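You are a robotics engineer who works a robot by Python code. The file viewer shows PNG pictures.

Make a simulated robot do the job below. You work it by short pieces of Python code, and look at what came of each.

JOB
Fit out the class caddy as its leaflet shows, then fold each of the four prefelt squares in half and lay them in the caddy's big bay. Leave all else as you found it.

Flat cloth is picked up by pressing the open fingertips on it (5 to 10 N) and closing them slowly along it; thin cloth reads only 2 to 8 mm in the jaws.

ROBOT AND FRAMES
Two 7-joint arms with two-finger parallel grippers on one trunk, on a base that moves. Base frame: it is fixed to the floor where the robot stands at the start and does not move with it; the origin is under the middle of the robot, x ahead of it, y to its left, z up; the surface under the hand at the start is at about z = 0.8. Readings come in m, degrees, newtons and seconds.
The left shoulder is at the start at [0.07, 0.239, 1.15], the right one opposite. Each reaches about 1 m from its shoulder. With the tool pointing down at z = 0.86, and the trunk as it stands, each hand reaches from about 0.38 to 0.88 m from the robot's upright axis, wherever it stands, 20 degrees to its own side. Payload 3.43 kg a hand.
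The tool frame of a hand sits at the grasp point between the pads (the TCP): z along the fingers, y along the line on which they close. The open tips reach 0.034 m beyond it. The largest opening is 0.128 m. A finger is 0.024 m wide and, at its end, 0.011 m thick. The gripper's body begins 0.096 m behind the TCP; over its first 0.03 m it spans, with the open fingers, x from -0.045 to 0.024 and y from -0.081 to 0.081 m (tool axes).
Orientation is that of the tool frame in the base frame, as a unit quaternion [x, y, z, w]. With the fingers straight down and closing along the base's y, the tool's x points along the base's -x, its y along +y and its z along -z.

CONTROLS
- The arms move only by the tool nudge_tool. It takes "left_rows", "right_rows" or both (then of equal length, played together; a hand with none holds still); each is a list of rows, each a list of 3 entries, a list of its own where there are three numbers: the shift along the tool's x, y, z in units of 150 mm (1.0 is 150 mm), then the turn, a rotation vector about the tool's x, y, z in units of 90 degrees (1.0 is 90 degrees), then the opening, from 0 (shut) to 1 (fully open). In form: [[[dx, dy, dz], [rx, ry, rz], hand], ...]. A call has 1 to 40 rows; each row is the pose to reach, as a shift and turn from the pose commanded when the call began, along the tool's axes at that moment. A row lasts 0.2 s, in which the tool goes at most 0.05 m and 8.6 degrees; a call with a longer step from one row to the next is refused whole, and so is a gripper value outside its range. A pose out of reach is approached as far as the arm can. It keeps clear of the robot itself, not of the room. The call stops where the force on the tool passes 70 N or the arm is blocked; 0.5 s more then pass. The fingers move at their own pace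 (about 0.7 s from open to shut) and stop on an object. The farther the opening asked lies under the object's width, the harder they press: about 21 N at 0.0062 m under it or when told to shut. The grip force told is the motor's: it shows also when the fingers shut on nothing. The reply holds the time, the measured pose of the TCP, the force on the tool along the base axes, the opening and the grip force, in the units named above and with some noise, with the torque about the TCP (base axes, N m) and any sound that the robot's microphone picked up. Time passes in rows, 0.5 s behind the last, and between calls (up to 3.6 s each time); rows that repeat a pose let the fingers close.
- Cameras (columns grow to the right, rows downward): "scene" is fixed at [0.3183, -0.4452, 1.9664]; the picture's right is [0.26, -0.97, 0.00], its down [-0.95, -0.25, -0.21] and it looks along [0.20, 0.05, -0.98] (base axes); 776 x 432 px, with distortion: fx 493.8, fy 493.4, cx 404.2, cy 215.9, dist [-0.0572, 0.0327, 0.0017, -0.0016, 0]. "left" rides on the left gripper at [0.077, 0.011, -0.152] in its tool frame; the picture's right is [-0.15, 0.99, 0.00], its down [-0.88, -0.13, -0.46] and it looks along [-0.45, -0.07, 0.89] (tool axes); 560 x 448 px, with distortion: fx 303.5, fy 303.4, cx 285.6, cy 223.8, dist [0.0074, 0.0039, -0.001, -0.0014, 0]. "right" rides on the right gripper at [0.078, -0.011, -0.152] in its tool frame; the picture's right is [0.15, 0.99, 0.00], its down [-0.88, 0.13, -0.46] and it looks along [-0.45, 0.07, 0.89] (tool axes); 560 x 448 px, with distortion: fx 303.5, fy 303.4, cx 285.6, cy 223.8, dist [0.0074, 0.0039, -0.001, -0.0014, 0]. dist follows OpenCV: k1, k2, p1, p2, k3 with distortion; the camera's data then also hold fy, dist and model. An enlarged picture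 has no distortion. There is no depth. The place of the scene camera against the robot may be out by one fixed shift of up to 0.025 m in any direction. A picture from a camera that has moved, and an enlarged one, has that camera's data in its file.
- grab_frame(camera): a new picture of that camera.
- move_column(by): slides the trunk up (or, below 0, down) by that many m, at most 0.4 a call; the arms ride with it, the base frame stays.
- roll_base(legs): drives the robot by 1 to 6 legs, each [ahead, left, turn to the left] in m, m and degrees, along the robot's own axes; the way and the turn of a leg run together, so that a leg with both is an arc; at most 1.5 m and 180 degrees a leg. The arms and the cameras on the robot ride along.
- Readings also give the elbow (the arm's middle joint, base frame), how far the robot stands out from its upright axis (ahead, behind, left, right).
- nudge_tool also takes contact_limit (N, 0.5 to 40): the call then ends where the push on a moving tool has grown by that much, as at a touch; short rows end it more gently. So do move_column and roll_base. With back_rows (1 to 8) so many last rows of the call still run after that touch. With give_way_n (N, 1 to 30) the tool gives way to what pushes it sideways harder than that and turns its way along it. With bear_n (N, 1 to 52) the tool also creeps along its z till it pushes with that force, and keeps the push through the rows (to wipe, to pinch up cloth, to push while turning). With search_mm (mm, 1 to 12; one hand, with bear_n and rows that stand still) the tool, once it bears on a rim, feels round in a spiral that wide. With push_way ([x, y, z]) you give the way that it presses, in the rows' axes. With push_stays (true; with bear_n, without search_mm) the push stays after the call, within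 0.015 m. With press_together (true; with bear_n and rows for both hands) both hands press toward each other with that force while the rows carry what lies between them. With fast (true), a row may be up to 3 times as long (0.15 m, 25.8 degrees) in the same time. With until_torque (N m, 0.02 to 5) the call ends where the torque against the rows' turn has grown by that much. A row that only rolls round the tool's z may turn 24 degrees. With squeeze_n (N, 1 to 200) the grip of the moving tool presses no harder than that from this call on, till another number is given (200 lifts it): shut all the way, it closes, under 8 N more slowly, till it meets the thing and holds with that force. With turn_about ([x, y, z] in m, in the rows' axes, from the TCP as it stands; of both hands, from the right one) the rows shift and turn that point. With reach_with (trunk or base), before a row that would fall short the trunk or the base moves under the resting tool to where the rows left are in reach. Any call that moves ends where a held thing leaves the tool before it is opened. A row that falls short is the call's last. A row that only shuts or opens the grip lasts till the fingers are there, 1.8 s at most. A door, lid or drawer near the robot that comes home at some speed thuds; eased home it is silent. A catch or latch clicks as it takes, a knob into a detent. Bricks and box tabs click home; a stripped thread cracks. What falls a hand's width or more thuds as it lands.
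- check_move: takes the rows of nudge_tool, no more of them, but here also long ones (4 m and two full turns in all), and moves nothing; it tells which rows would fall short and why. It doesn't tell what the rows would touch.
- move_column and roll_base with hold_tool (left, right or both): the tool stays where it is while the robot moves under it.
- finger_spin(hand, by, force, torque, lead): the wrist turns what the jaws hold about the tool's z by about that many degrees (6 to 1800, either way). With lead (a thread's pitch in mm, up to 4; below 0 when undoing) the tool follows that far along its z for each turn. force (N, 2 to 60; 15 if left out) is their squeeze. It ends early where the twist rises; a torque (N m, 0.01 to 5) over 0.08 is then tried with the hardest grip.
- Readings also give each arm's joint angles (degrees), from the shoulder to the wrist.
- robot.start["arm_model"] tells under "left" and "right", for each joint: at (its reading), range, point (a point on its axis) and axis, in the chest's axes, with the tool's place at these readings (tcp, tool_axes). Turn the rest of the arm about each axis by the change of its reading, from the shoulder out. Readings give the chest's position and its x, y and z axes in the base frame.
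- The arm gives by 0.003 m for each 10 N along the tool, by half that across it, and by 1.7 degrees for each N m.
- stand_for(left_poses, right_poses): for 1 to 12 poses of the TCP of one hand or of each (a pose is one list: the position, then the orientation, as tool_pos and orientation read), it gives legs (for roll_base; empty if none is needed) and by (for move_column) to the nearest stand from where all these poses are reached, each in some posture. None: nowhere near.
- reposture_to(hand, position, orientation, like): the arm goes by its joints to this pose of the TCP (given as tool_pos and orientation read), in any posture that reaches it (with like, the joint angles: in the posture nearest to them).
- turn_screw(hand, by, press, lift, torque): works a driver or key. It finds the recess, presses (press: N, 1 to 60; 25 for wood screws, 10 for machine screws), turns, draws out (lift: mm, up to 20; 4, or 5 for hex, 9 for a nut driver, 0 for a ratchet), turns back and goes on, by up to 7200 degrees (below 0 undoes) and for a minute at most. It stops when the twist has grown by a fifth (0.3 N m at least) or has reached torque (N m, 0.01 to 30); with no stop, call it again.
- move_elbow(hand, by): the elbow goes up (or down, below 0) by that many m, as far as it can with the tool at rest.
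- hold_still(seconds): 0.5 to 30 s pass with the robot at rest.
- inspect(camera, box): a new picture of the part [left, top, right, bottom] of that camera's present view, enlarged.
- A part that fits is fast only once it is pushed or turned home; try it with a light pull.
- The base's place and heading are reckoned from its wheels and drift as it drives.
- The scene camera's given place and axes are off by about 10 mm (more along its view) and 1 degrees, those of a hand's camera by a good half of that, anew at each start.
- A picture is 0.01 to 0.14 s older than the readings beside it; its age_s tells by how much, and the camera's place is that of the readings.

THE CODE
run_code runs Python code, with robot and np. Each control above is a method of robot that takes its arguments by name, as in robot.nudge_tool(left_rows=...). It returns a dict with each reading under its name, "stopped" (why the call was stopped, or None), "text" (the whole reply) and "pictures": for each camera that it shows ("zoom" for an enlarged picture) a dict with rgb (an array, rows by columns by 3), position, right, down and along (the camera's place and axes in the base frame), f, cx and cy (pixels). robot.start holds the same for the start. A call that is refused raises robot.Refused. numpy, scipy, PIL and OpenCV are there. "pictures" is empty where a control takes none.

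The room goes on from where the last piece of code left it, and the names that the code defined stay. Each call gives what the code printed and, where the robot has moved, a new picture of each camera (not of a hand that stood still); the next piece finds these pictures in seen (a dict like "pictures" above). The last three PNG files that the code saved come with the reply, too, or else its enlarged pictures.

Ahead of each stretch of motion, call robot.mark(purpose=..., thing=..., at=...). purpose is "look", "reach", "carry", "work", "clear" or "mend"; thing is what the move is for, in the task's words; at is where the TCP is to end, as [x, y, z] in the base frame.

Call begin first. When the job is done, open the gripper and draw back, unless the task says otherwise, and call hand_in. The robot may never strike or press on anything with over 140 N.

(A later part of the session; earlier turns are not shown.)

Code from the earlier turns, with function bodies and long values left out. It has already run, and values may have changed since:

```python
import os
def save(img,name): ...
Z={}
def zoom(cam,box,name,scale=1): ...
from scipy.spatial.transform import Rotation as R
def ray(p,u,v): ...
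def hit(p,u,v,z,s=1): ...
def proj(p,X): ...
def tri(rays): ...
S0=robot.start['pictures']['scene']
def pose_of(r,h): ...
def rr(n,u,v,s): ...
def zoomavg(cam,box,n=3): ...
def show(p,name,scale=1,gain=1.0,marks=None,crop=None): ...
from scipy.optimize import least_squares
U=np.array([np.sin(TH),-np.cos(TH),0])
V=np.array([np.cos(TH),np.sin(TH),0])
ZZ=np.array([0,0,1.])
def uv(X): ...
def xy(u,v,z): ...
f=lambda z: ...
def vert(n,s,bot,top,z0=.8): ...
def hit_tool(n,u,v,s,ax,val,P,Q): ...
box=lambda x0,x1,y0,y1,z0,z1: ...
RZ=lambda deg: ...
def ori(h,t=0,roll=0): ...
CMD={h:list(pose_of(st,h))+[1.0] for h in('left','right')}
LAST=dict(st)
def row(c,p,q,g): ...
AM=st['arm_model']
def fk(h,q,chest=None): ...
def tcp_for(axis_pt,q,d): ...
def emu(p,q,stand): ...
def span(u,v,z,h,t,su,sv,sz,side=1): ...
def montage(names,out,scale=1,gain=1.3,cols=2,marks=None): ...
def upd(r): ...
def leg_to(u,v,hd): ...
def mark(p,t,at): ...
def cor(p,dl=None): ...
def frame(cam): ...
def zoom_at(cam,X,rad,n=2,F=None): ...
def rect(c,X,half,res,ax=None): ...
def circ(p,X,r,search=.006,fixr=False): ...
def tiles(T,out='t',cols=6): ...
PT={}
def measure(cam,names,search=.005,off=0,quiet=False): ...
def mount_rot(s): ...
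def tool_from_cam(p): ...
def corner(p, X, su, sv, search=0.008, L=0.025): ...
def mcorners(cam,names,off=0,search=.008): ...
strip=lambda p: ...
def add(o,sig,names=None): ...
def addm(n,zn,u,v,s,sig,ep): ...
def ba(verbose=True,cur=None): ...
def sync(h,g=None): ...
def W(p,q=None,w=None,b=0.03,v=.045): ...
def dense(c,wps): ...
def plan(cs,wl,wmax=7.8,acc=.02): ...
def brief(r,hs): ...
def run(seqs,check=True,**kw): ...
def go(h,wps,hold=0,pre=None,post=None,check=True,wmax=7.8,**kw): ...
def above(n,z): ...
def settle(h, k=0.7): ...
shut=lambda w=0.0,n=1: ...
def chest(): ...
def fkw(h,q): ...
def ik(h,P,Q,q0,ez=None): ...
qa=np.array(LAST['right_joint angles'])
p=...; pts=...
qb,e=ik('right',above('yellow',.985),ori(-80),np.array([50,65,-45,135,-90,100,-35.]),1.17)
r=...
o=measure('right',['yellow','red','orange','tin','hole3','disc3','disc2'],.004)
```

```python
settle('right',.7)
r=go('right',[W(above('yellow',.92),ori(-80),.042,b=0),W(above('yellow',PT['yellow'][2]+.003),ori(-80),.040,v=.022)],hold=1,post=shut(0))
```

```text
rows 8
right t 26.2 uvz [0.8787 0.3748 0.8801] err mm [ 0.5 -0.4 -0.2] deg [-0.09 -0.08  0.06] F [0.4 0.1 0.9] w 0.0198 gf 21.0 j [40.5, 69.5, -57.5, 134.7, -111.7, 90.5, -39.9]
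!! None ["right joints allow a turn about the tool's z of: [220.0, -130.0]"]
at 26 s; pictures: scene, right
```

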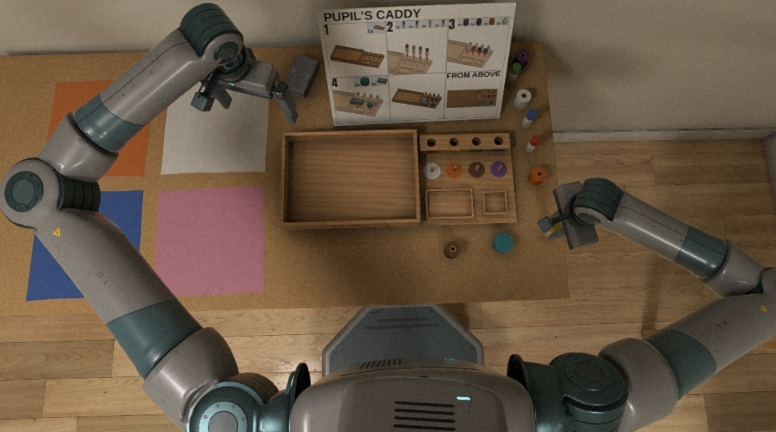

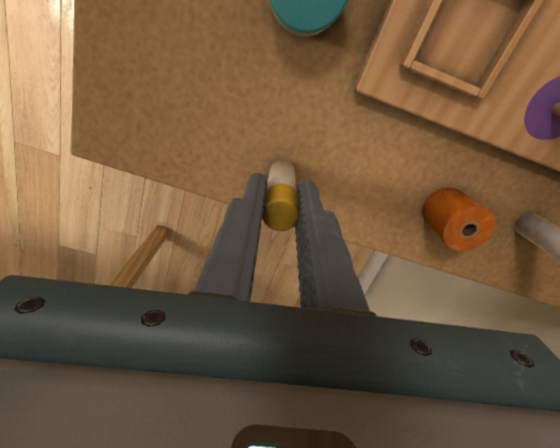

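```python
ZT=PT['red'][2]-.080
HELD={}
def hold_pts(h,top,bot):
    P,Q=pose_of(LAST,h);HELD[h]=(Q.inv().apply(top-P),Q.inv().apply(bot-P));print('in hand',HELD[h])
def ring(C,r,n=24): 
    t=np.linspace(0,2*np.pi,n,endpoint=False);return C+r*(np.cos(t)[:,None]*U+np.sin(t)[:,None]*V)
def view(h,X,rad,pts,name='v',scale=1.6,gain=1.3):
    p=zoom_at(h,X,rad,2);Z[name]=p;show(p,name,scale,gain,marks=None if pts is None else proj(cor(p),pts));return p
o=measure('right',['yellow'],.003);os.remove('t_right.png')
top=o['yellow']['C'];hold_pts('right',top,top-.08*ZZ)
view('right',top-.04*ZZ,.025,np.vstack([ring(top,.010),ring(top-.08*ZZ,.0095)]),'v0')
def tcp_put(h,bot,q): return bot-q.apply(HELD[h][1])
q=ori(-80);tg=tcp_put('right',PT['hole1']+.006*ZZ,q)
mark('carry','yellow glue stick',tg-.03*ZZ)
settle('right',.5);p0=CMD['right'][0]
r=go('right',[W(p0+.075*ZZ,b=.04),W(tg+.03*ZZ,q,b=.025),W(tg,v=.02)],hold=1)
P,Q=pose_of(LAST,'right');top,bot=[P+Q.apply(a) for a in HELD['right']]
p=view('right',bot+.02*ZZ,.028,np.vstack([ring(top,.010),ring(bot,.0095),ring(PT['hole1'],.0111)]),'v1')
```

```text
right yellow d(mm) [ 0.  -0.4] r 10.38 inl 0.58
in hand (array([0.0005, 0.0001, 0.0028]), array([0.0005, 0.0002, 0.0828]))
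rows 13
right t 29.1 uvz [0.6631 0.6036 0.9231] err mm [-0.2  0.1 -0.2] deg [-0.17 -0.15 -0.04] F [0.  0.  0.5] w 0.0198 gf 20.6 j [69.6, 29.3, -73.0, 96.2, -107.2, 98.2, -37.2]
!! None ["right joints allow a turn about the tool's z of: [210.0, -130.0]"]
at 29 s; pictures: scene, right, v0.png, v1.png
```

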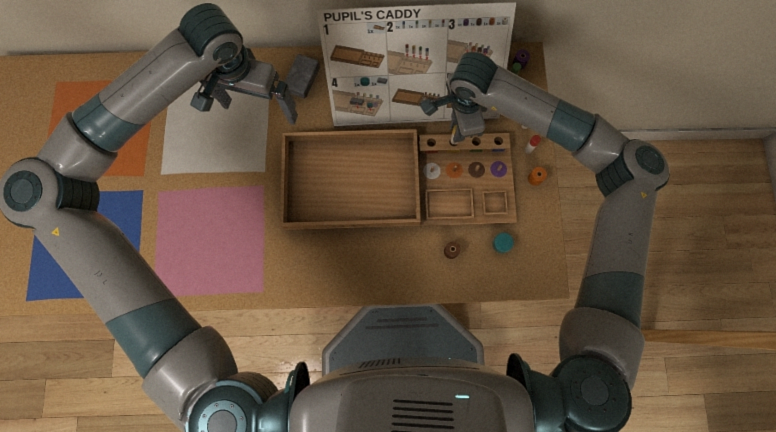

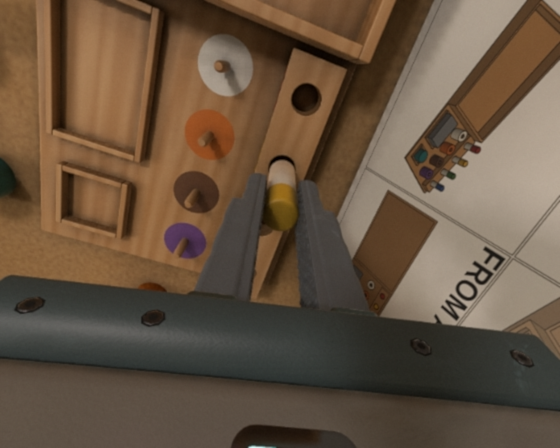

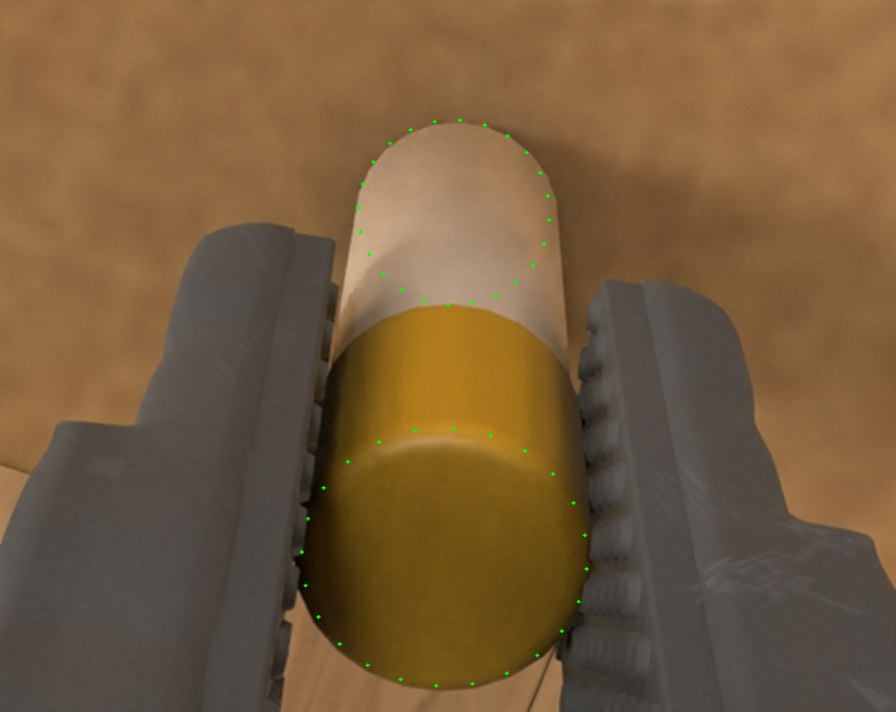

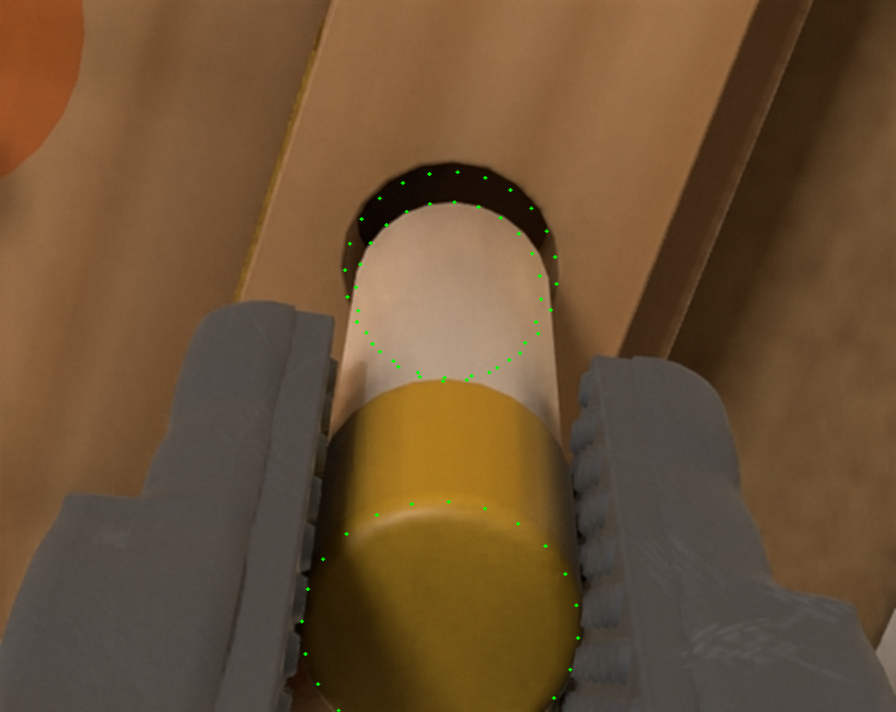

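```python
o=measure('right',['hole0','disc0','disc1','disc2','disc3'],.003)
add(o,.00012,['hole0','disc0','disc1','disc2'])
ba(verbose=['red','blue','green','yellow','hole0','hole1','disc0','white','pinkBR'])
o=measure('right',['hole0','disc0','disc1','disc2','hole1'],.003)
print(LAST['chest position'],LAST['chest axes'],LAST['robot x, y, heading'])
```

```text
right hole0 d(mm) [-0.7 -0.3] r 11.1 inl 0.9
right disc0 d(mm) [-0.8 -0.4] r 20.92 inl 1.0
right disc1 d(mm) [-0.8 -0.2] r 20.87 inl 1.0
right disc2 d(mm) [-0.9 -0.3] r 20.84 inl 1.0
right disc3 d(mm) [-1.  -0.2] r 20.85 inl 0.94
cost 14.310921573005334 252
scene [-8.2  7.3  0.3] [0.54 0.93 0.64] sd [3.2 3.5 1.7] [0.17 0.14 0.08]
left [-3.1 -0.7 -0.5] [0.14 0.37 0.17] sd [0.6 0.7 1.5] [0.19 0.12 0.09]
right [1.2 4.  2.6] [-0.02  0.47 -0.27] sd [0.4 0.4 1.3] [0.1  0.08 0.08]
epochs [ 0.0003 -0.0027 -0.0006] finger res [-0.21 -0.02  0.02 -0.29 -0.02  0.03  0.05  0.3   0.05 -0.04  0.04 -0.23 -0.04  0.03 -0.1   0.24] [-0.0003  0.0001]
blue [0.8516 0.6564 0.877 ] [0.6 0.5 1.3]
disc0 [0.607  0.5392 0.8105] [0.5 0.5 1.2]
green [0.8253 0.78   0.877 ] [0.8 0.6 1.3]
hole0 [0.6076 0.6041 0.8342] [0.5 0.5 1.3]
hole1 [0.6625 0.6036 0.8342] [0.5 0.5 1.3]
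pinkBR [0.1932 0.5216 0.7981] [0.9 0.7 2.1]
red [0.8534 0.5889 0.877 ] [0.5 0.5 1.3]
white [0.8463 0.7193 0.8385] [0.6 0.5 1.2]
yellow [0.8781 0.3751 0.877 ] [0.5 0.5 1.3]
big res []
right hole0 d(mm) [-0.4 -0.1] r 11.11 inl 0.9
right disc0 d(mm) [-0.5 -0.2] r 20.93 inl 1.0
right disc1 d(mm) [-0.5 -0.1] r 20.87 inl 1.0
right disc2 d(mm) [-0.6 -0.1] r 20.84 inl 1.0
right hole1 d(mm) [-0.3 -0.1] r 11.28 inl 0.53
[0.1359, -0.5046, 1.2502] [[0.9599, 0.2803, -0.0046], [-0.2803, 0.9599, -0.0005], [0.0042, 0.0017, 1.0]] [0.1338, -0.5057, 16.3]
at 29 s; pictures: t_right.png
```

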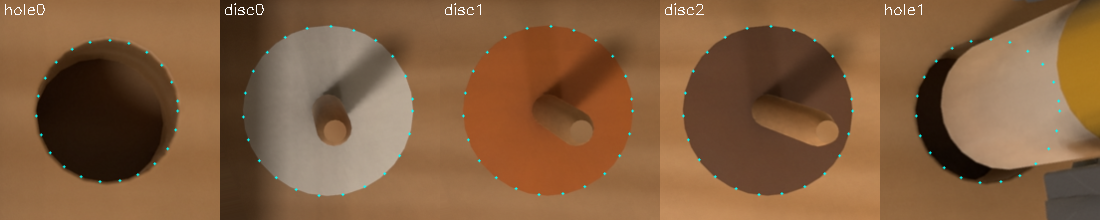

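```python
ZF=PT['disc0'][2]
def rebase(h):
    # take the steady measured pose as the command's place, so that small corrections land exactly
    sync(h)
def lower(h,tg,q,lim=4,v=.005,slow=.004,lead=.002):
    p0=CMD[h][0];n0=p0[2]-tg[2]
    wps=[W(np.r_[tg[:2],p0[2]-min(lead,n0/4)],q,b=0,v=v),W(tg+slow*ZZ,b=0,v=v),W(tg,v=.0015)]
    return go(h,wps,hold=0,contact_limit=lim)
rebase('right')
hb=PT['hole1']-.0005*U-.0001*V;hb[2]=ZF-.0015
r=lower('right',tcp_put('right',hb,q),q)
P,Q=pose_of(LAST,'right');print('bottom',uv(P+Q.apply(HELD['right'][1])),ZF)
```

```text
rows 9
right t 31.4 uvz [0.6626 0.6036 0.8923] err mm [0.  0.2 0.4] deg [-0.09 -0.08  0.06] F [0.3 0.1 3. ] w 0.0198 gf 21.0 j [67.4, 29.1, -74.3, 94.9, -109.5, 95.7, -38.1]
!! None ["right joints allow a turn about the tool's z of: [220.0, -130.0]"]
bottom [0.6621 0.6036 0.8095] 0.8105382982444933
at 31 s; pictures: scene, right
```

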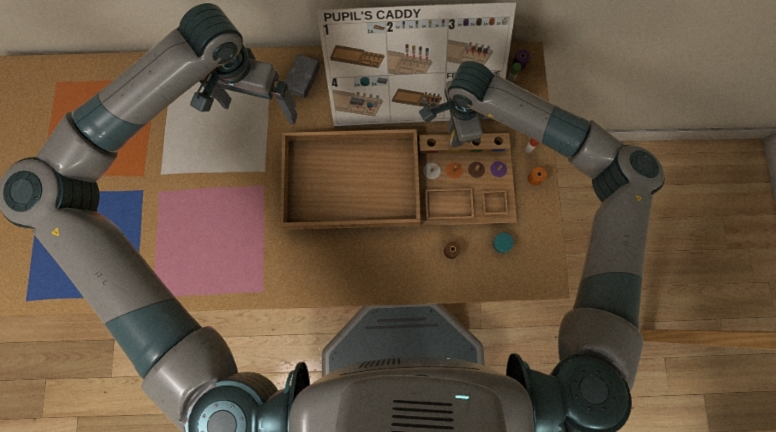

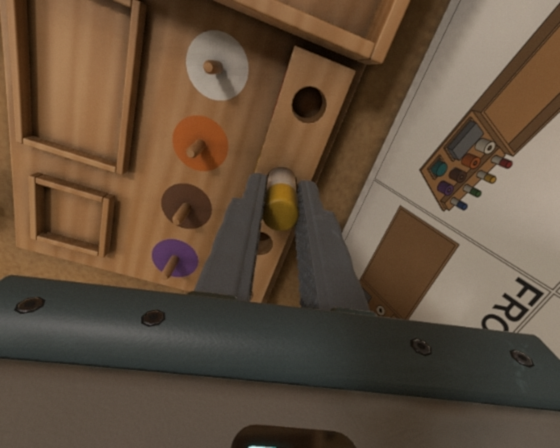

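```python
def release(h,thing,w):
    c=CMD[h];mark('clear',thing,c[0]);return run({h:[(c[0],c[1],w/.128)]},check=False)
def pick(h,thing,tcp,q,w,zc,via=(),dn=.022,close=0.0,**kw):
    mark('reach',thing,tcp);p0=CMD[h][0]
    wps=[W([p0[0],p0[1],zc],b=.022)]+list(via)+[W([tcp[0],tcp[1],zc],q,w,b=.022),W(tcp,v=dn)]
    return go(h,wps,hold=1,post=shut(close),**kw)
def carry(h,thing,tg,q,zc,drop=.03,via=()):
    mark('carry',thing,tg-drop*ZZ);p0=CMD[h][0]
    return go(h,[W([p0[0],p0[1],zc],b=.025)]+list(via)+[W([tg[0],tg[1],zc],q,b=.022),W(tg,v=.02)],hold=1)
def stick_in_hand(n):
    o=measure('right',[n],.003);os.remove('t_right.png');top=o[n]['C'];hold_pts('right',top,top-.08*ZZ)
def over(h,tgt,r0,r1,names,search=.003):
    o=measure(h,names,search)
    P,Q=pose_of(LAST,h);top,bot=[P+Q.apply(a) for a in HELD[h]]
    good=[o[n]['C']-PT[n] for n in o if o[n]['inl']>.6];d=np.median(good,0) if good else np.zeros(3)
    view(h,bot+.015*ZZ,.03,np.vstack([ring(top,r0),ring(bot,r0),ring(PT[tgt]+d,r1)]),'v1')
    print('local shift',uv(d)*1e3,'bottom off',(uv(bot-PT[tgt]-d)*1e3).round(1));return d
rebase('right');release('right','yellow glue stick',.038)
r=pick('right','red glue stick',above('red',PT['red'][2]+.003),q,.040,.958)
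assert .018<r['right_gripper_width']<.022
stick_in_hand('red');rebase('right')
r=carry('right','red glue stick',tcp_put('right',PT['hole0']+.006*ZZ-.0004*U,q),q,.998)
d=over('right','hole0',.010,.0111,['disc0','disc1','disc2'])
```

```text
right t 31.9 uvz [0.6622 0.6038 0.891 ] err mm [-0.4  0.2 -1.3] deg [-0.01 -0.16 -0.1 ] F [ 0.2 -0.1  0.4] w 0.0378 gf 0.0 j [67.4, 29.0, -74.4, 94.8, -109.5, 95.7, -38.1]
!! None ["right joints allow a turn about the tool's z of: [220.0, -130.0]"]
rows 13
right t 35.1 uvz [0.8541 0.5888 0.8788] err mm [ 0.7 -0.1 -1.2] deg [0.17 0.15 0.06] F [0.4 0.3 0.5] w 0.0198 gf 21.1 j [63.5, 49.8, -71.3, 97.9, -107.1, 89.9, -55.0]
!! None ["right joints allow a turn about the tool's z of: [240.0, -120.0]"]
right red d(mm) [-0.2  0.2] r 10.35 inl 0.58
in hand (array([0.0009, 0.0004, 0.0018]), array([0.0007, 0.0001, 0.0818]))
rows 15
right t 38.5 uvz [0.6071 0.6045 0.9215] err mm [-0.8  0.4 -0.4] deg [ 0.16 -0.01  0.06] F [-0.1  0.4  0.4] w 0.0198 gf 20.6 j [72.7, 23.6, -78.0, 93.5, -106.0, 95.4, -32.8]
!! None ["right joints allow a turn about the tool's z of: [210.0, -140.0]"]
right disc0 d(mm) [-0.5 -0.2] r 20.94 inl 1.0
right disc1 d(mm) [-0.5 -0.1] r 20.89 inl 1.0
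right disc2 d(mm) [-0.5 -0.1] r 20.87 inl 0.93
local shift [-0.4704 -0.1481  0.    ] bottom off [-0.7  0.8  5.6]
at 39 s; pictures: scene, right, t_right.png, v1.png
```

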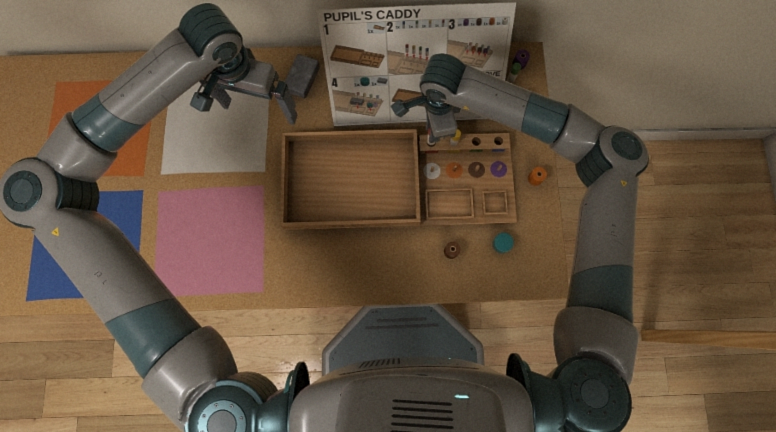

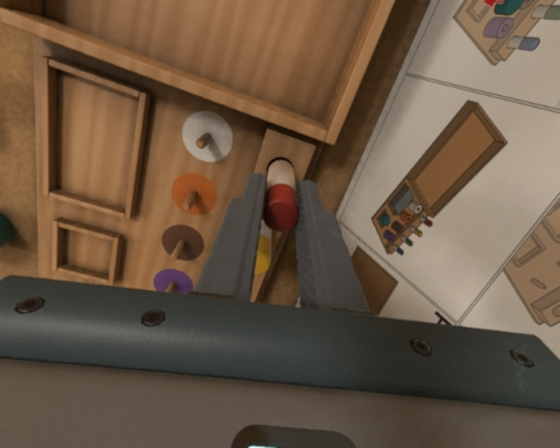

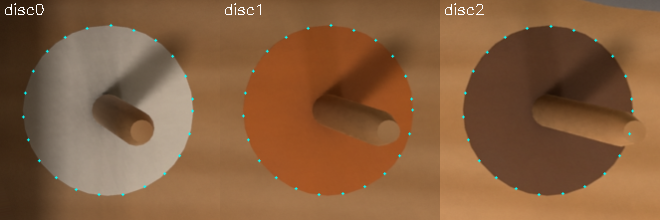

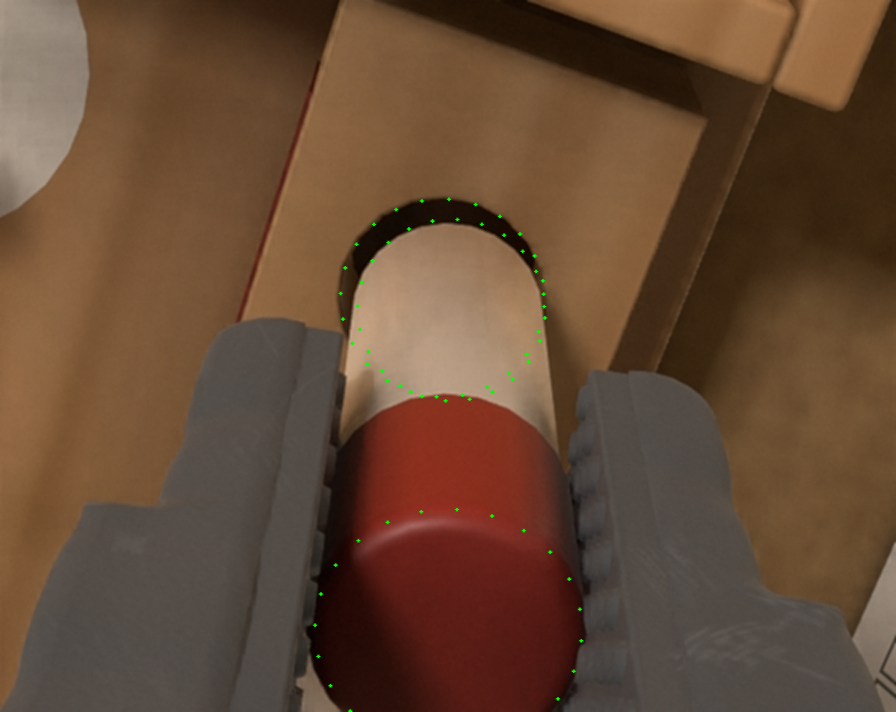

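```python
def seat(h,tgt,d,q,z,**kw):
    rebase(h);hb=PT[tgt]+d;hb[2]=z
    r=lower(h,tcp_put(h,hb,q),q,**kw);P,Q=pose_of(LAST,h);b=P+Q.apply(HELD[h][1]);print('bottom',uv(b),'floor',round(ZF,4));return b[2]
zb=seat('right','hole0',d-.0002*U,q,ZF-.0012)
assert zb<ZF+.002
rebase('right');release('right','red glue stick',.038)
r=pick('right','blue glue stick',above('blue',PT['blue'][2]+.004),q,.040,.96)
assert .018<r['right_gripper_width']<.022
stick_in_hand('blue');rebase('right')
r=carry('right','blue glue stick',tcp_put('right',PT['hole3']+.006*ZZ-.0003*U,q),q,.948)
d=over('right','hole3',.010,.0111,['hole2','disc2','disc3'])
```

```text
rows 9
right t 40.8 uvz [0.6073 0.6041 0.8913] err mm [-0.3  0.2  0.2] deg [-0.09 -0.08 -0.19] F [-0.   0.3  0.7] w 0.0198 gf 20.9 j [70.6, 23.3, -79.3, 92.0, -107.9, 93.2, -33.4]
!! None ["right joints allow a turn about the tool's z of: [210.0, -140.0]"]
bottom [0.6067 0.604  0.8095] floor 0.8105
right t 41.3 uvz [0.6076 0.6043 0.8912] err mm [ 0.3  0.1 -0.1] deg [-0.09 -0.08 -0.1 ] F [0.1 0.5 0.9] w 0.0378 gf 0.0 j [70.6, 23.3, -79.3, 92.0, -107.9, 93.3, -33.4]
!! None ["right joints allow a turn about the tool's z of: [210.0, -140.0]"]
rows 14
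right t 44.7 uvz [0.8525 0.6561 0.8806] err mm [ 0.9 -0.3 -0.4] deg [-0.24  0.09 -0.19] F [0.2 0.  1. ] w 0.0198 gf 21.0 j [69.7, 43.1, -76.2, 82.4, -104.5, 87.7, -62.1]
!! None ["right joints allow a turn about the tool's z of: [240.0, -110.0]"]
right blue d(mm) [-0.2 -0.2] r 10.18 inl 0.54
in hand (array([0.001 , 0.0003, 0.0036]), array([0.0008, 0.0006, 0.0836]))
rows 8
right t 46.7 uvz [0.7722 0.6017 0.9243] err mm [-0.7 -0.5  0.6] deg [-0.08  0.09  0.22] F [0.4 0.4 0.7] w 0.0198 gf 21.3 j [71.3, 42.1, -75.6, 98.7, -103.5, 93.4, -46.1]
!! None ["right joints allow a turn about the tool's z of: [220.0, -120.0]"]
right hole2 d(mm) [-0.1  0.1] r 11.11 inl 0.91
right disc2 d(mm) [-0.2 -0. ] r 20.88 inl 1.0
right disc3 d(mm) [-0.2  0. ] r 20.89 inl 1.0
local shift [-0.1599  0.0271  0.    ] bottom off [-1.  -0.7  6.6]
at 47 s; pictures: scene, right, t_right.png, v1.png
```

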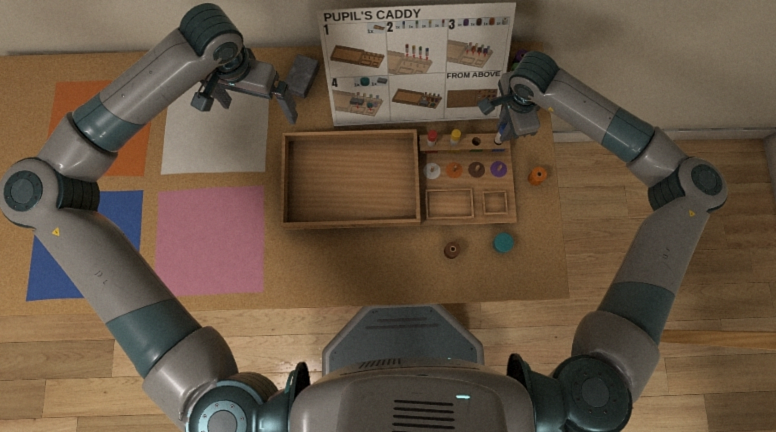

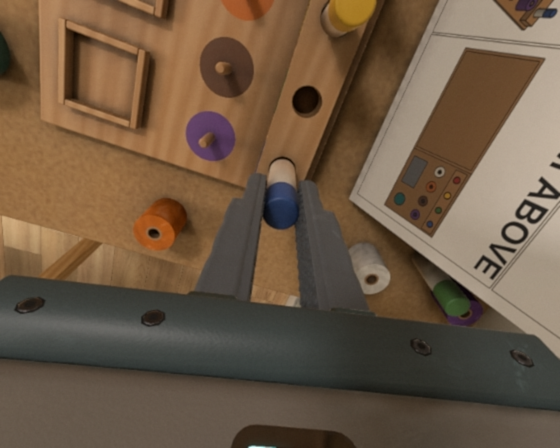

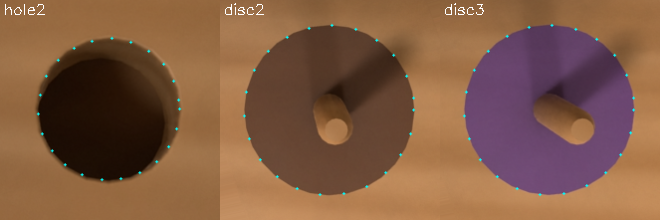

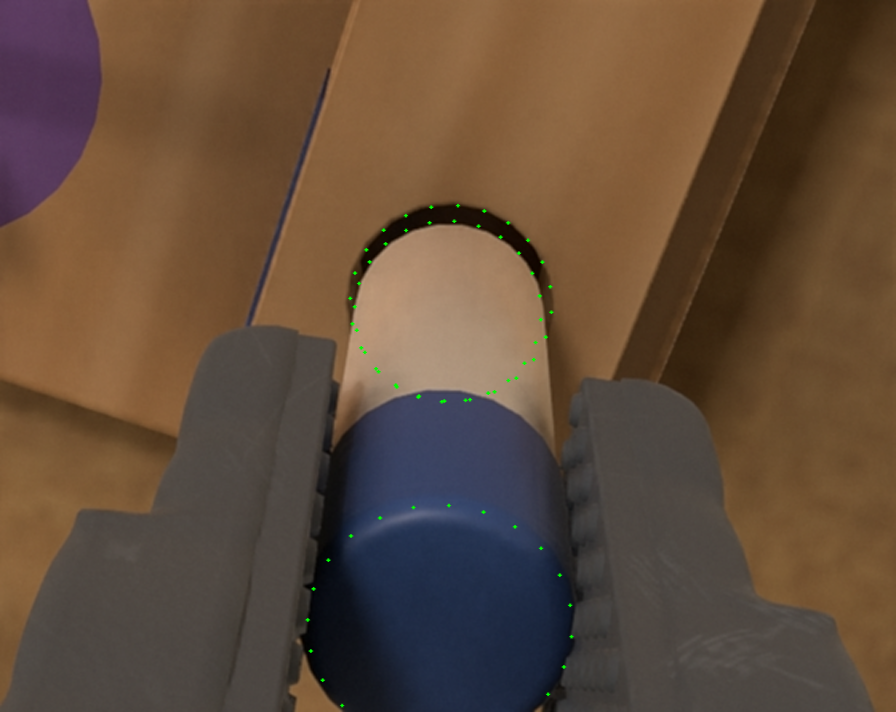

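```python
zb=seat('right','hole3',d-.0003*U,q,ZF-.0015)
cL_=cor(Z['sL'])
bl=hit(cL_,229,814,ZT+.003,2);br=hit(cL_,1277,763,ZT+.003,2);e=(br-bl)/np.linalg.norm(br-bl);print(uv(bl),uv(br),np.linalg.norm(br-bl))
tops=[]
for B,(u,v) in [(bl,(117,71)),(br,(1389,19))]:
    o,dd=ray(cL_,u/2,v/2);t=((B-o)@e)/(dd@e);X=o+t*dd;tops.append(X);print(uv(X),np.linalg.norm(X-B))
print('wall',uv(hit(cor(dict(S0,cam='scene')),600,142,0)),'table back',uv(hit(cor(Z['z5']),745,17,ZT,1.6)))
nrm=np.cross(ZZ,e);up=(tops[0]-bl+tops[1]-br)/2;print('lean',up@nrm,up[2])
def d_leaf(X):
    a=(X-bl)@e;b=(X-bl)@nrm;z=X[:,2]-bl[2];L=np.linalg.norm(br-bl);run_,rise=up@nrm,up[2];hyp=np.hypot(run_,rise)
    ds=np.stack([np.maximum(-a,a-L),(z*run_-b*rise)/hyp,z-rise-.004,b-run_-.03,-b],1)
    d2=np.max(ds[:,1:],1);return np.where((ds[:,0]>0)&(d2>0),np.hypot(ds[:,0],d2),np.maximum(ds[:,0],d2))
def grid(x0,x1,y0,y1,z0,z1,s=.008): return np.stack(np.meshgrid(*[np.linspace(a,b,max(2,int(abs(b-a)/s)+1)) for a,b in((x0,x1),(y0,y1),(z0,z1))]),-1).reshape(-1,3)
def hand_pts(h,w):
    s=-1 if h=='right' else 1;G=[]
    for k in(-1,1): G+=[grid(-.012,.012,k*w/2,k*(w/2+.011),.034,-.008),grid(-.012,.012,k*w/2,k*(w/2+.017),-.008,-.11)]
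    t=np.linspace(0,2*np.pi,20)
    G+=[grid(-.025,.025,-.072,.072,-.096,-.145),grid(-.046,0,-.025,.025,-.096,-.15),grid(.058,.104,s*.011-.022,s*.011+.022,-.142,-.19),np.array([[.048*np.cos(a),.048*np.sin(a),z] for a in t for z in np.linspace(-.14,-.285,12)])]
    return np.vstack(G)
def clearance(h,P,Q,w):
    X=P+Q.apply(hand_pts(h,w));return d_leaf(X).min().round(3),(.895-X@V).min().round(3),(X[:,2].min()-ZT).round(3)
for n,dz in(('green',-.016),('purple',-.014),('white',-.014)):
  for hd,t in[(-100,20),(-100,27),(-120,20),(-120,27),(-135,20),(-135,27),(-150,27),(-135,33)]:
    qq=ori(hd,t);P=tcp_for(PT[n]+dz*ZZ,qq,.018);w=.04 if n=='green' else .056
    print(n,hd,t,[tuple(map(float,clearance('right',P+a*ZZ,qq,w))) for a in(0,.03,.06)])
```

```text
rows 9
right t 49.4 uvz [0.7734 0.6029 0.8926] err mm [0.6 0.7 0. ] deg [ 0.41  0.06 -0.19] F [0.2 0.6 3. ] w 0.0198 gf 21.3 j [68.8, 41.8, -76.6, 97.4, -106.1, 90.5, -46.3]
!! None ["right joints allow a turn about the tool's z of: [230.0, -120.0]"]
bottom [0.7725 0.6039 0.809 ] floor 0.8105
[0.3673 0.6702 0.8003] [0.7884 0.6772 0.8003] 0.4211437539960372
[0.3648 0.8216 1.0587] 0.2995250651071415
[0.7859 0.828  1.0584] 0.29899472619885453
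wall [1.4066 0.9015 0.    ] table back [0.9237 0.8949 0.7973]
lean 0.1511611404087231 0.2582765163657066
green -100 20 [(0.016, 0.047, 0.045), (0.016, 0.047, 0.075), (0.016, 0.047, 0.105)]
green -100 27 [(0.015, 0.049, 0.044), (0.015, 0.049, 0.074), (0.015, 0.049, 0.104)]
green -120 20 [(0.008, 0.06, 0.045), (0.008, 0.06, 0.075), (0.008, 0.06, 0.105)]
green -120 27 [(0.007, 0.067, 0.044), (0.007, 0.067, 0.074), (0.007, 0.067, 0.104)]
green -135 20 [(0.005, 0.075, 0.045), (0.005, 0.075, 0.075), (0.005, 0.075, 0.105)]
green -135 27 [(0.004, 0.08, 0.044), (0.004, 0.08, 0.074), (0.004, 0.08, 0.104)]
green -150 27 [(0.003, 0.084, 0.044), (0.003, 0.084, 0.074), (0.003, 0.084, 0.104)]
green -135 33 [(0.003, 0.08, 0.044), (0.003, 0.08, 0.074), (0.003, 0.08, 0.104)]
purple -100 20 [(0.02, -0.004, 0.008), (0.022, -0.004, 0.038), (0.026, -0.004, 0.068)]
purple -100 27 [(0.043, -0.002, 0.007), (0.044, -0.002, 0.037), (0.044, -0.002, 0.067)]
purple -120 20 [(0.015, 0.009, 0.008), (0.015, 0.009, 0.038), (0.018, 0.009, 0.068)]
purple -120 27 [(0.034, 0.016, 0.007), (0.034, 0.016, 0.037), (0.034, 0.016, 0.067)]
purple -135 20 [(0.015, 0.024, 0.008), (0.015, 0.024, 0.038), (0.017, 0.024, 0.068)]
purple -135 27 [(0.028, 0.023, 0.007), (0.028, 0.023, 0.037), (0.028, 0.023, 0.067)]
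purple -150 27 [(0.02, 0.029, 0.007), (0.021, 0.029, 0.037), (0.026, 0.029, 0.067)]
purple -135 33 [(0.028, 0.023, 0.007), (0.028, 0.023, 0.037), (0.028, 0.023, 0.067)]
white -100 20 [(0.035, 0.107, 0.008), (0.037, 0.107, 0.038), (0.043, 0.107, 0.068)]
white -100 27 [(0.034, 0.11, 0.007), (0.037, 0.11, 0.037), (0.043, 0.11, 0.067)]
white -120 20 [(0.024, 0.121, 0.008), (0.025, 0.121, 0.038), (0.033, 0.121, 0.068)]
white -120 27 [(0.023, 0.128, 0.007), (0.025, 0.128, 0.037), (0.033, 0.128, 0.067)]
white -135 20 [(0.019, 0.136, 0.008), (0.019, 0.136, 0.038), (0.024, 0.136, 0.068)]
white -135 27 [(0.018, 0.135, 0.007), (0.018, 0.135, 0.037), (0.023, 0.135, 0.067)]
white -150 27 [(0.016, 0.141, 0.007), (0.016, 0.141, 0.037), (0.017, 0.141, 0.067)]
white -135 33 [(0.017, 0.135, 0.007), (0.017, 0.135, 0.037), (0.023, 0.135, 0.067)]
at 49 s; pictures: scene, right
```

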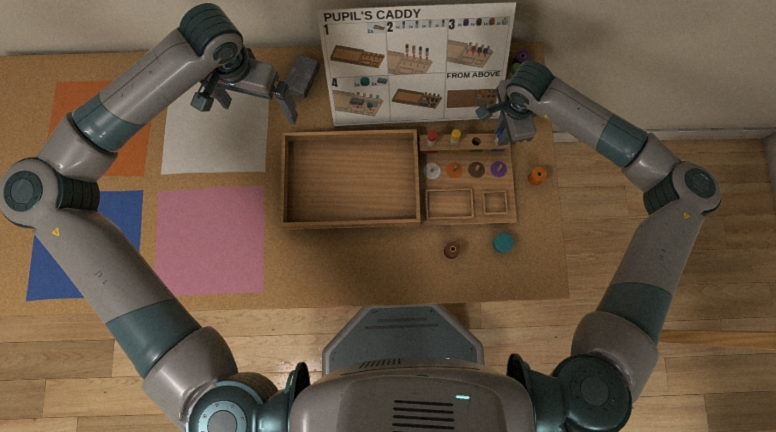

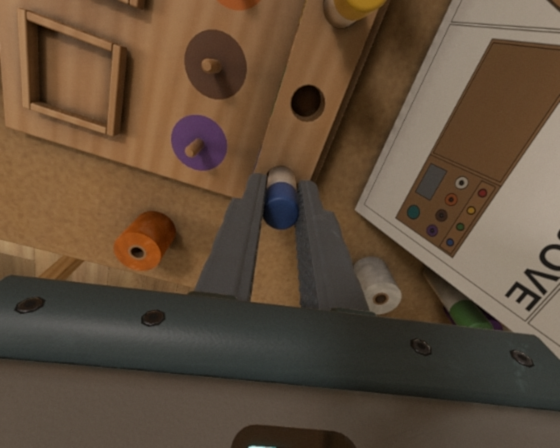

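```python
_run=run
def run(seqs,check=True,**kw):
    for h,sq in seqs.items():
        if len(sq)>1:
            cl=np.array([clearance(h,a[0],a[1],max(a[2]*.128,WID.get(h,0))) for a in sq]);m=cl.min(0);print(h,'clear leaf/wall/table',m)
            if m[0]<.007 or m[1]<.007: print(cl);raise RuntimeError('too close')
    r=_run(seqs,check,**kw)
    for h in('left','right'): WID[h]=r[h+'_gripper_width'] if r[h+'_grip_force']>2 else 0
    return r
WID={}
def brief(r,hs):
    for h in hs:
        P,Q=pose_of(r,h);print(h,'t',r['time'],'uvz',uv(P),'err mm',np.round(uv(P-CMD[h][0])*1e3,1),'deg',np.round(uv((Q*CMD[h][1].inv()).as_rotvec(degrees=True)),2),'F',uv(np.array(r[h+'_force'])).round(1),'w',r[h+'_gripper_width'],'gf',r[h+'_grip_force'],'j',np.round(r[h+'_joint angles']).astype(int))
    std=('time','left_','right_','trunk','robot x','stands','chest','right joints allow','left joints allow')
    ex=[l for l in r['text'].split('\n') if not l.startswith(std)]
    if ex or r['stopped']: print('!!',r['stopped'],ex)
settle('right',.5);release('right','blue glue stick',.038)
qg=ori(-95,27);tg=tcp_for(PT['green']-.013*ZZ,qg,.018)
mark('reach','green glue stick',tg);p0=CMD['right'][0]
r=go('right',[W([p0[0],p0[1],.955],b=.02),W(xy(.85,.69,.95),qg,.04,b=.04),W(tg+.055*ZZ,b=.02),W(tg+.035*ZZ,v=.02)],hold=1)
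o=measure('right',['green','white','purple'],.003)
```

```text
right t 50.6 uvz [0.7732 0.6029 0.8915] err mm [ 0.1  0.4 -1.1] deg [ 0.2   0.03 -0.1 ] F [-0.   0.3  0.7] w 0.0378 gf 0.0 j [  69   42  -77   97 -106   90  -46]
rows 11
right clear leaf/wall/table [0.018 0.046 0.072]
right t 54.0 uvz [0.8333 0.7794 0.9152] err mm [-0.1  0.1  0.1] deg [-0.03 -0.29  0.16] F [ 0.5 -0.5 -1.8] w 0.0407 gf 0.1 j [ 73  29 -64  38 -86  84 -81]
right green d(mm) [-0.9 -1. ] r 10.6 inl 0.87
right white d(mm) [-0.6  0.4] r 7.38 inl 0.24
right purple d(mm) [2.  0.1] r 5.27 inl 0.43
at 54 s; pictures: scene, right, t_right.png
```

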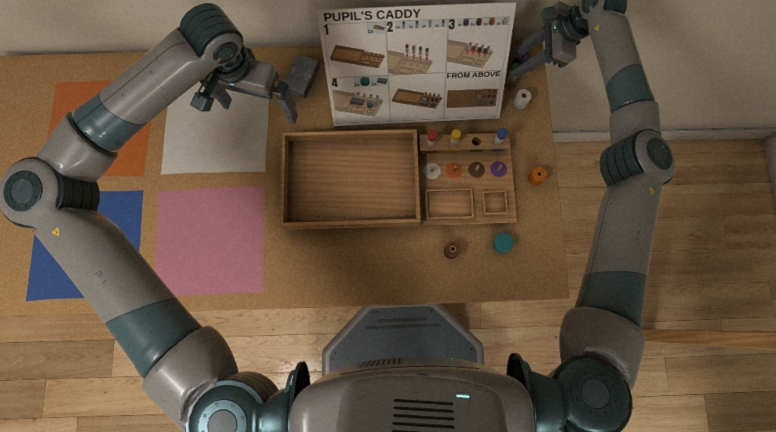

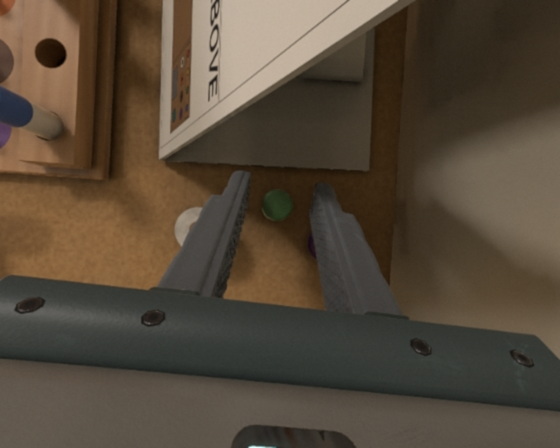

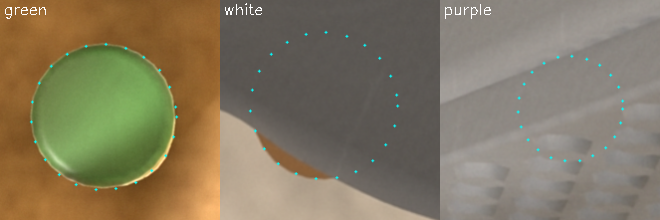

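```python
settle('right',.6)
gp=PT['green']-.0009*U-.0008*V
tg=tcp_for(gp-.013*ZZ,qg,.018)
r=go('right',[W(tg,v=.018)],hold=1,post=shut(0))
assert .018<r['right_gripper_width']<.022
stick_in_hand('green');settle('right',.6)
tg=tcp_put('right',PT['hole2']+.006*ZZ,qg);zc=tcp_put('right',.903*ZZ,qg)[2]
mark('carry','green glue stick',tg-.03*ZZ);p0=CMD['right'][0]
r=go('right',[W([*(p0+.006*U-.01*V)[:2],zc-.035],b=.025),W(xy(.825,.69,zc),b=.05),W([tg[0],tg[1],zc],b=.022),W(tg,v=.02)],hold=1)
d=over('right','hole2',.0103,.0111,['disc1','disc2','disc0'])
```

```text
rows 5
right clear leaf/wall/table [0.017 0.046 0.047]
right t 55.7 uvz [0.8327 0.7793 0.8798] err mm [ 0.1  0.8 -0.3] deg [-0.07 -0.02  0.08] F [ 0.9 -0.5 -1.6] w 0.0198 gf 21.0 j [ 71  27 -64  33 -86  82 -85]
right green d(mm) [-1.3  0.1] r 10.52 inl 0.68
in hand (array([0.0065, 0.0001, 0.0064]), array([-0.0295,  0.0002,  0.0778]))
rows 12
right clear leaf/wall/table [0.019 0.048 0.058]
right t 59.3 uvz [0.7259 0.6023 0.9227] err mm [-0.5  0.2 -0.3] deg [-0.03 -0.01  0.03] F [ 0.5 -0.2 -1.7] w 0.0198 gf 21.6 j [ 62  46 -65  98 -92  75 -40]
right disc1 d(mm) [-1.  -0.1] r 20.91 inl 1.0
right disc2 d(mm) [-1.  -0.1] r 20.89 inl 1.0
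right disc0 d(mm) [-1.1 -0.1] r 20.99 inl 1.0
local shift [-1.0206 -0.1073  0.    ] bottom off [0.8 0.2 5.7]
at 59 s; pictures: scene, right, t_right.png, v1.png
```

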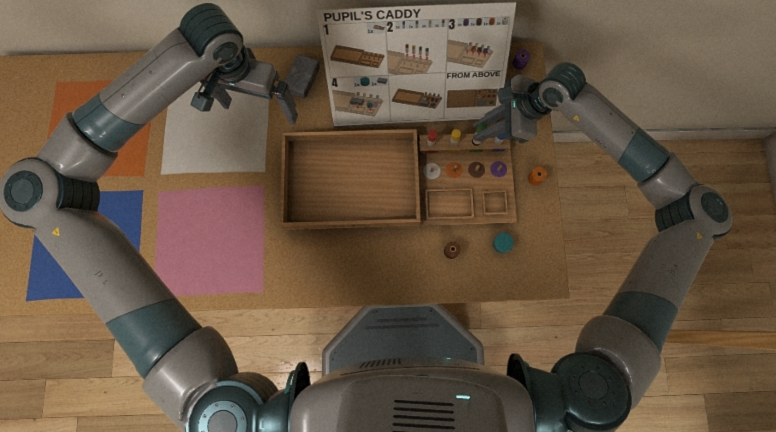

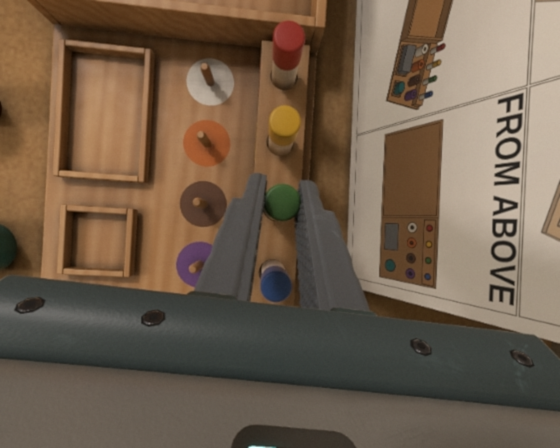

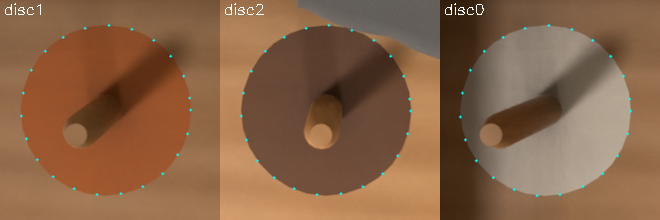

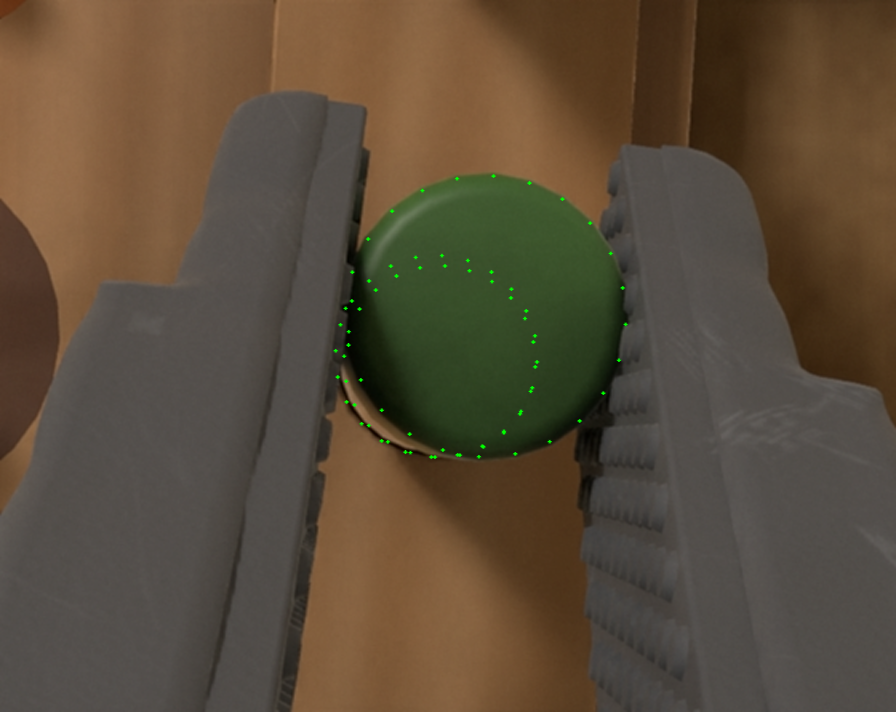

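```python
zb=seat('right','hole2',d,qg,ZF-.0015)
assert zb<ZF+.002
settle('right',.5);release('right','green glue stick',.038)
qp=ori(-128,27);tg=tcp_for(PT['purple']-.001*U-.0005*V-.014*ZZ,qp,.018)
mark('reach','purple spool',tg);p0=CMD['right'][0]
r=go('right',[W([p0[0],p0[1],.955],b=.02),W(xy(.86,.70,.945),qp,.056,b=.05),W(tg+.07*ZZ,b=.025),W(tg+.038*ZZ,v=.02)],hold=1)
o=measure('right',['purple','white'],.003)
```

```text
rows 9
right clear leaf/wall/table [0.074 0.223 0.059]
right t 61.6 uvz [0.7256 0.6015 0.8913] err mm [ 0.2 -0.5 -0.5] deg [ 0.07  0.11 -0.1 ] F [ 0.8 -0.9 -0.2] w 0.0198 gf 20.7 j [ 59  46 -66  97 -93  72 -42]
bottom [0.7164 0.6026 0.8086] floor 0.8105
right t 62.1 uvz [0.7257 0.6014 0.8911] err mm [ 0.2 -0.3 -0.4] deg [ 0.04  0.06 -0.05] F [ 1.1 -0.2 -1. ] w 0.0378 gf 0.0 j [ 59  46 -66  97 -93  72 -42]
rows 13
right clear leaf/wall/table [0.028 0.022 0.045]
right t 66.1 uvz [0.8611 0.8253 0.879 ] err mm [ 0.8 -0.5  0.5] deg [ 0.01 -0.04  0.01] F [ 0.2 -1.2 -0.4] w 0.0559 gf 0.0 j [ 69  30 -61  40 -95  68 -51]
right purple d(mm) [-1.   0.2] r 5.06 inl 0.98
right white d(mm) [-1.   0.2] r 5.04 inl 0.63
at 66 s; pictures: scene, right, t_right.png
```

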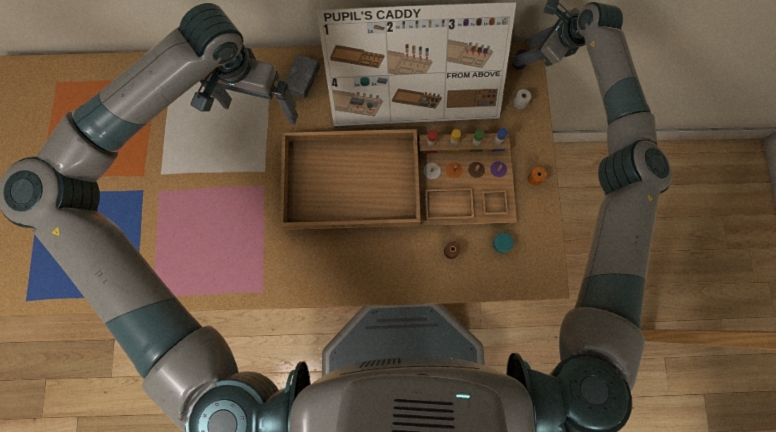

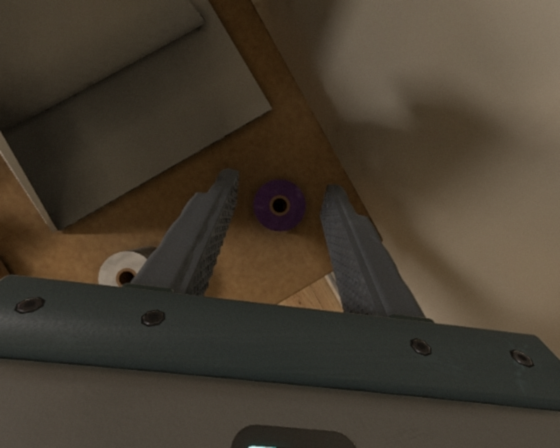

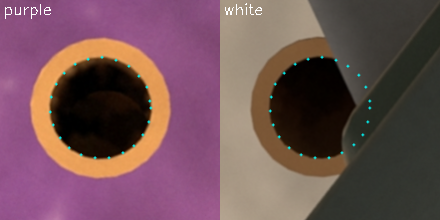

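```python
HS=.0405
def spool_in_hand(n):
    o=measure('right',[n],.003);os.remove('t_right.png');top=o[n]['C'];hold_pts('right',top,top-HS*ZZ)
settle('right',.6)
tg=tcp_for(o['purple']['C']-.013*ZZ,qp,.018)
r=go('right',[W(tg,v=.018)],hold=1,post=shut(0))
assert .03<r['right_gripper_width']<.038
spool_in_hand('purple');settle('right',.6)
qs=ori(-100,27)
tg=tcp_put('right',PT['disc3']-.001*U+.036*ZZ,qs);zc=tcp_put('right',.902*ZZ,qs)[2]
mark('carry','purple spool',tg-.036*ZZ);p0=CMD['right'][0]
r=go('right',[W([*(p0+.004*U-.008*V)[:2],zc-.03],b=.025),W(xy(.85,.70,zc),ori(-115,27),b=.05),W([tg[0],tg[1],zc],qs,b=.025),W(tg,v=.02)],hold=1)
d=over('right','disc3',.005,.0035,['disc1','disc2','disc0'])
```

```text
rows 5
right clear leaf/wall/table [0.03  0.022 0.008]
right t 68.2 uvz [0.8605 0.8277 0.8418] err mm [0.2 1.3 0.3] deg [-0.23 -0.    0.15] F [ 0.6 -1.3 -1. ] w 0.035 gf 21.2 j [ 68  26 -61  31 -94  66 -57]
right purple d(mm) [-0.6  1.1] r 5.09 inl 1.0
in hand (array([ 0.0055, -0.0002,  0.0065]), array([-0.0128, -0.    ,  0.0426]))
rows 14
right clear leaf/wall/table [0.032 0.025 0.02 ]
right t 72.0 uvz [0.7777 0.5353 0.8892] err mm [-0.9 -1.  -1.1] deg [ 0.31  0.22 -0.16] F [ 0.5 -0.2 -1.3] w 0.035 gf 21.1 j [ 53  58 -64 110 -95  67 -35]
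right disc1 d(mm) [-0.9  0.1] r 20.91 inl 1.0
right disc2 d(mm) [-0.9  0.1] r 20.87 inl 1.0
right disc0 d(mm) [-1.   0.2] r 20.99 inl 0.61
local shift [-0.943   0.1429  0.    ] bottom off [-1.1 -0.9 34.9]
at 72 s; pictures: scene, right, t_right.png, v1.png
```

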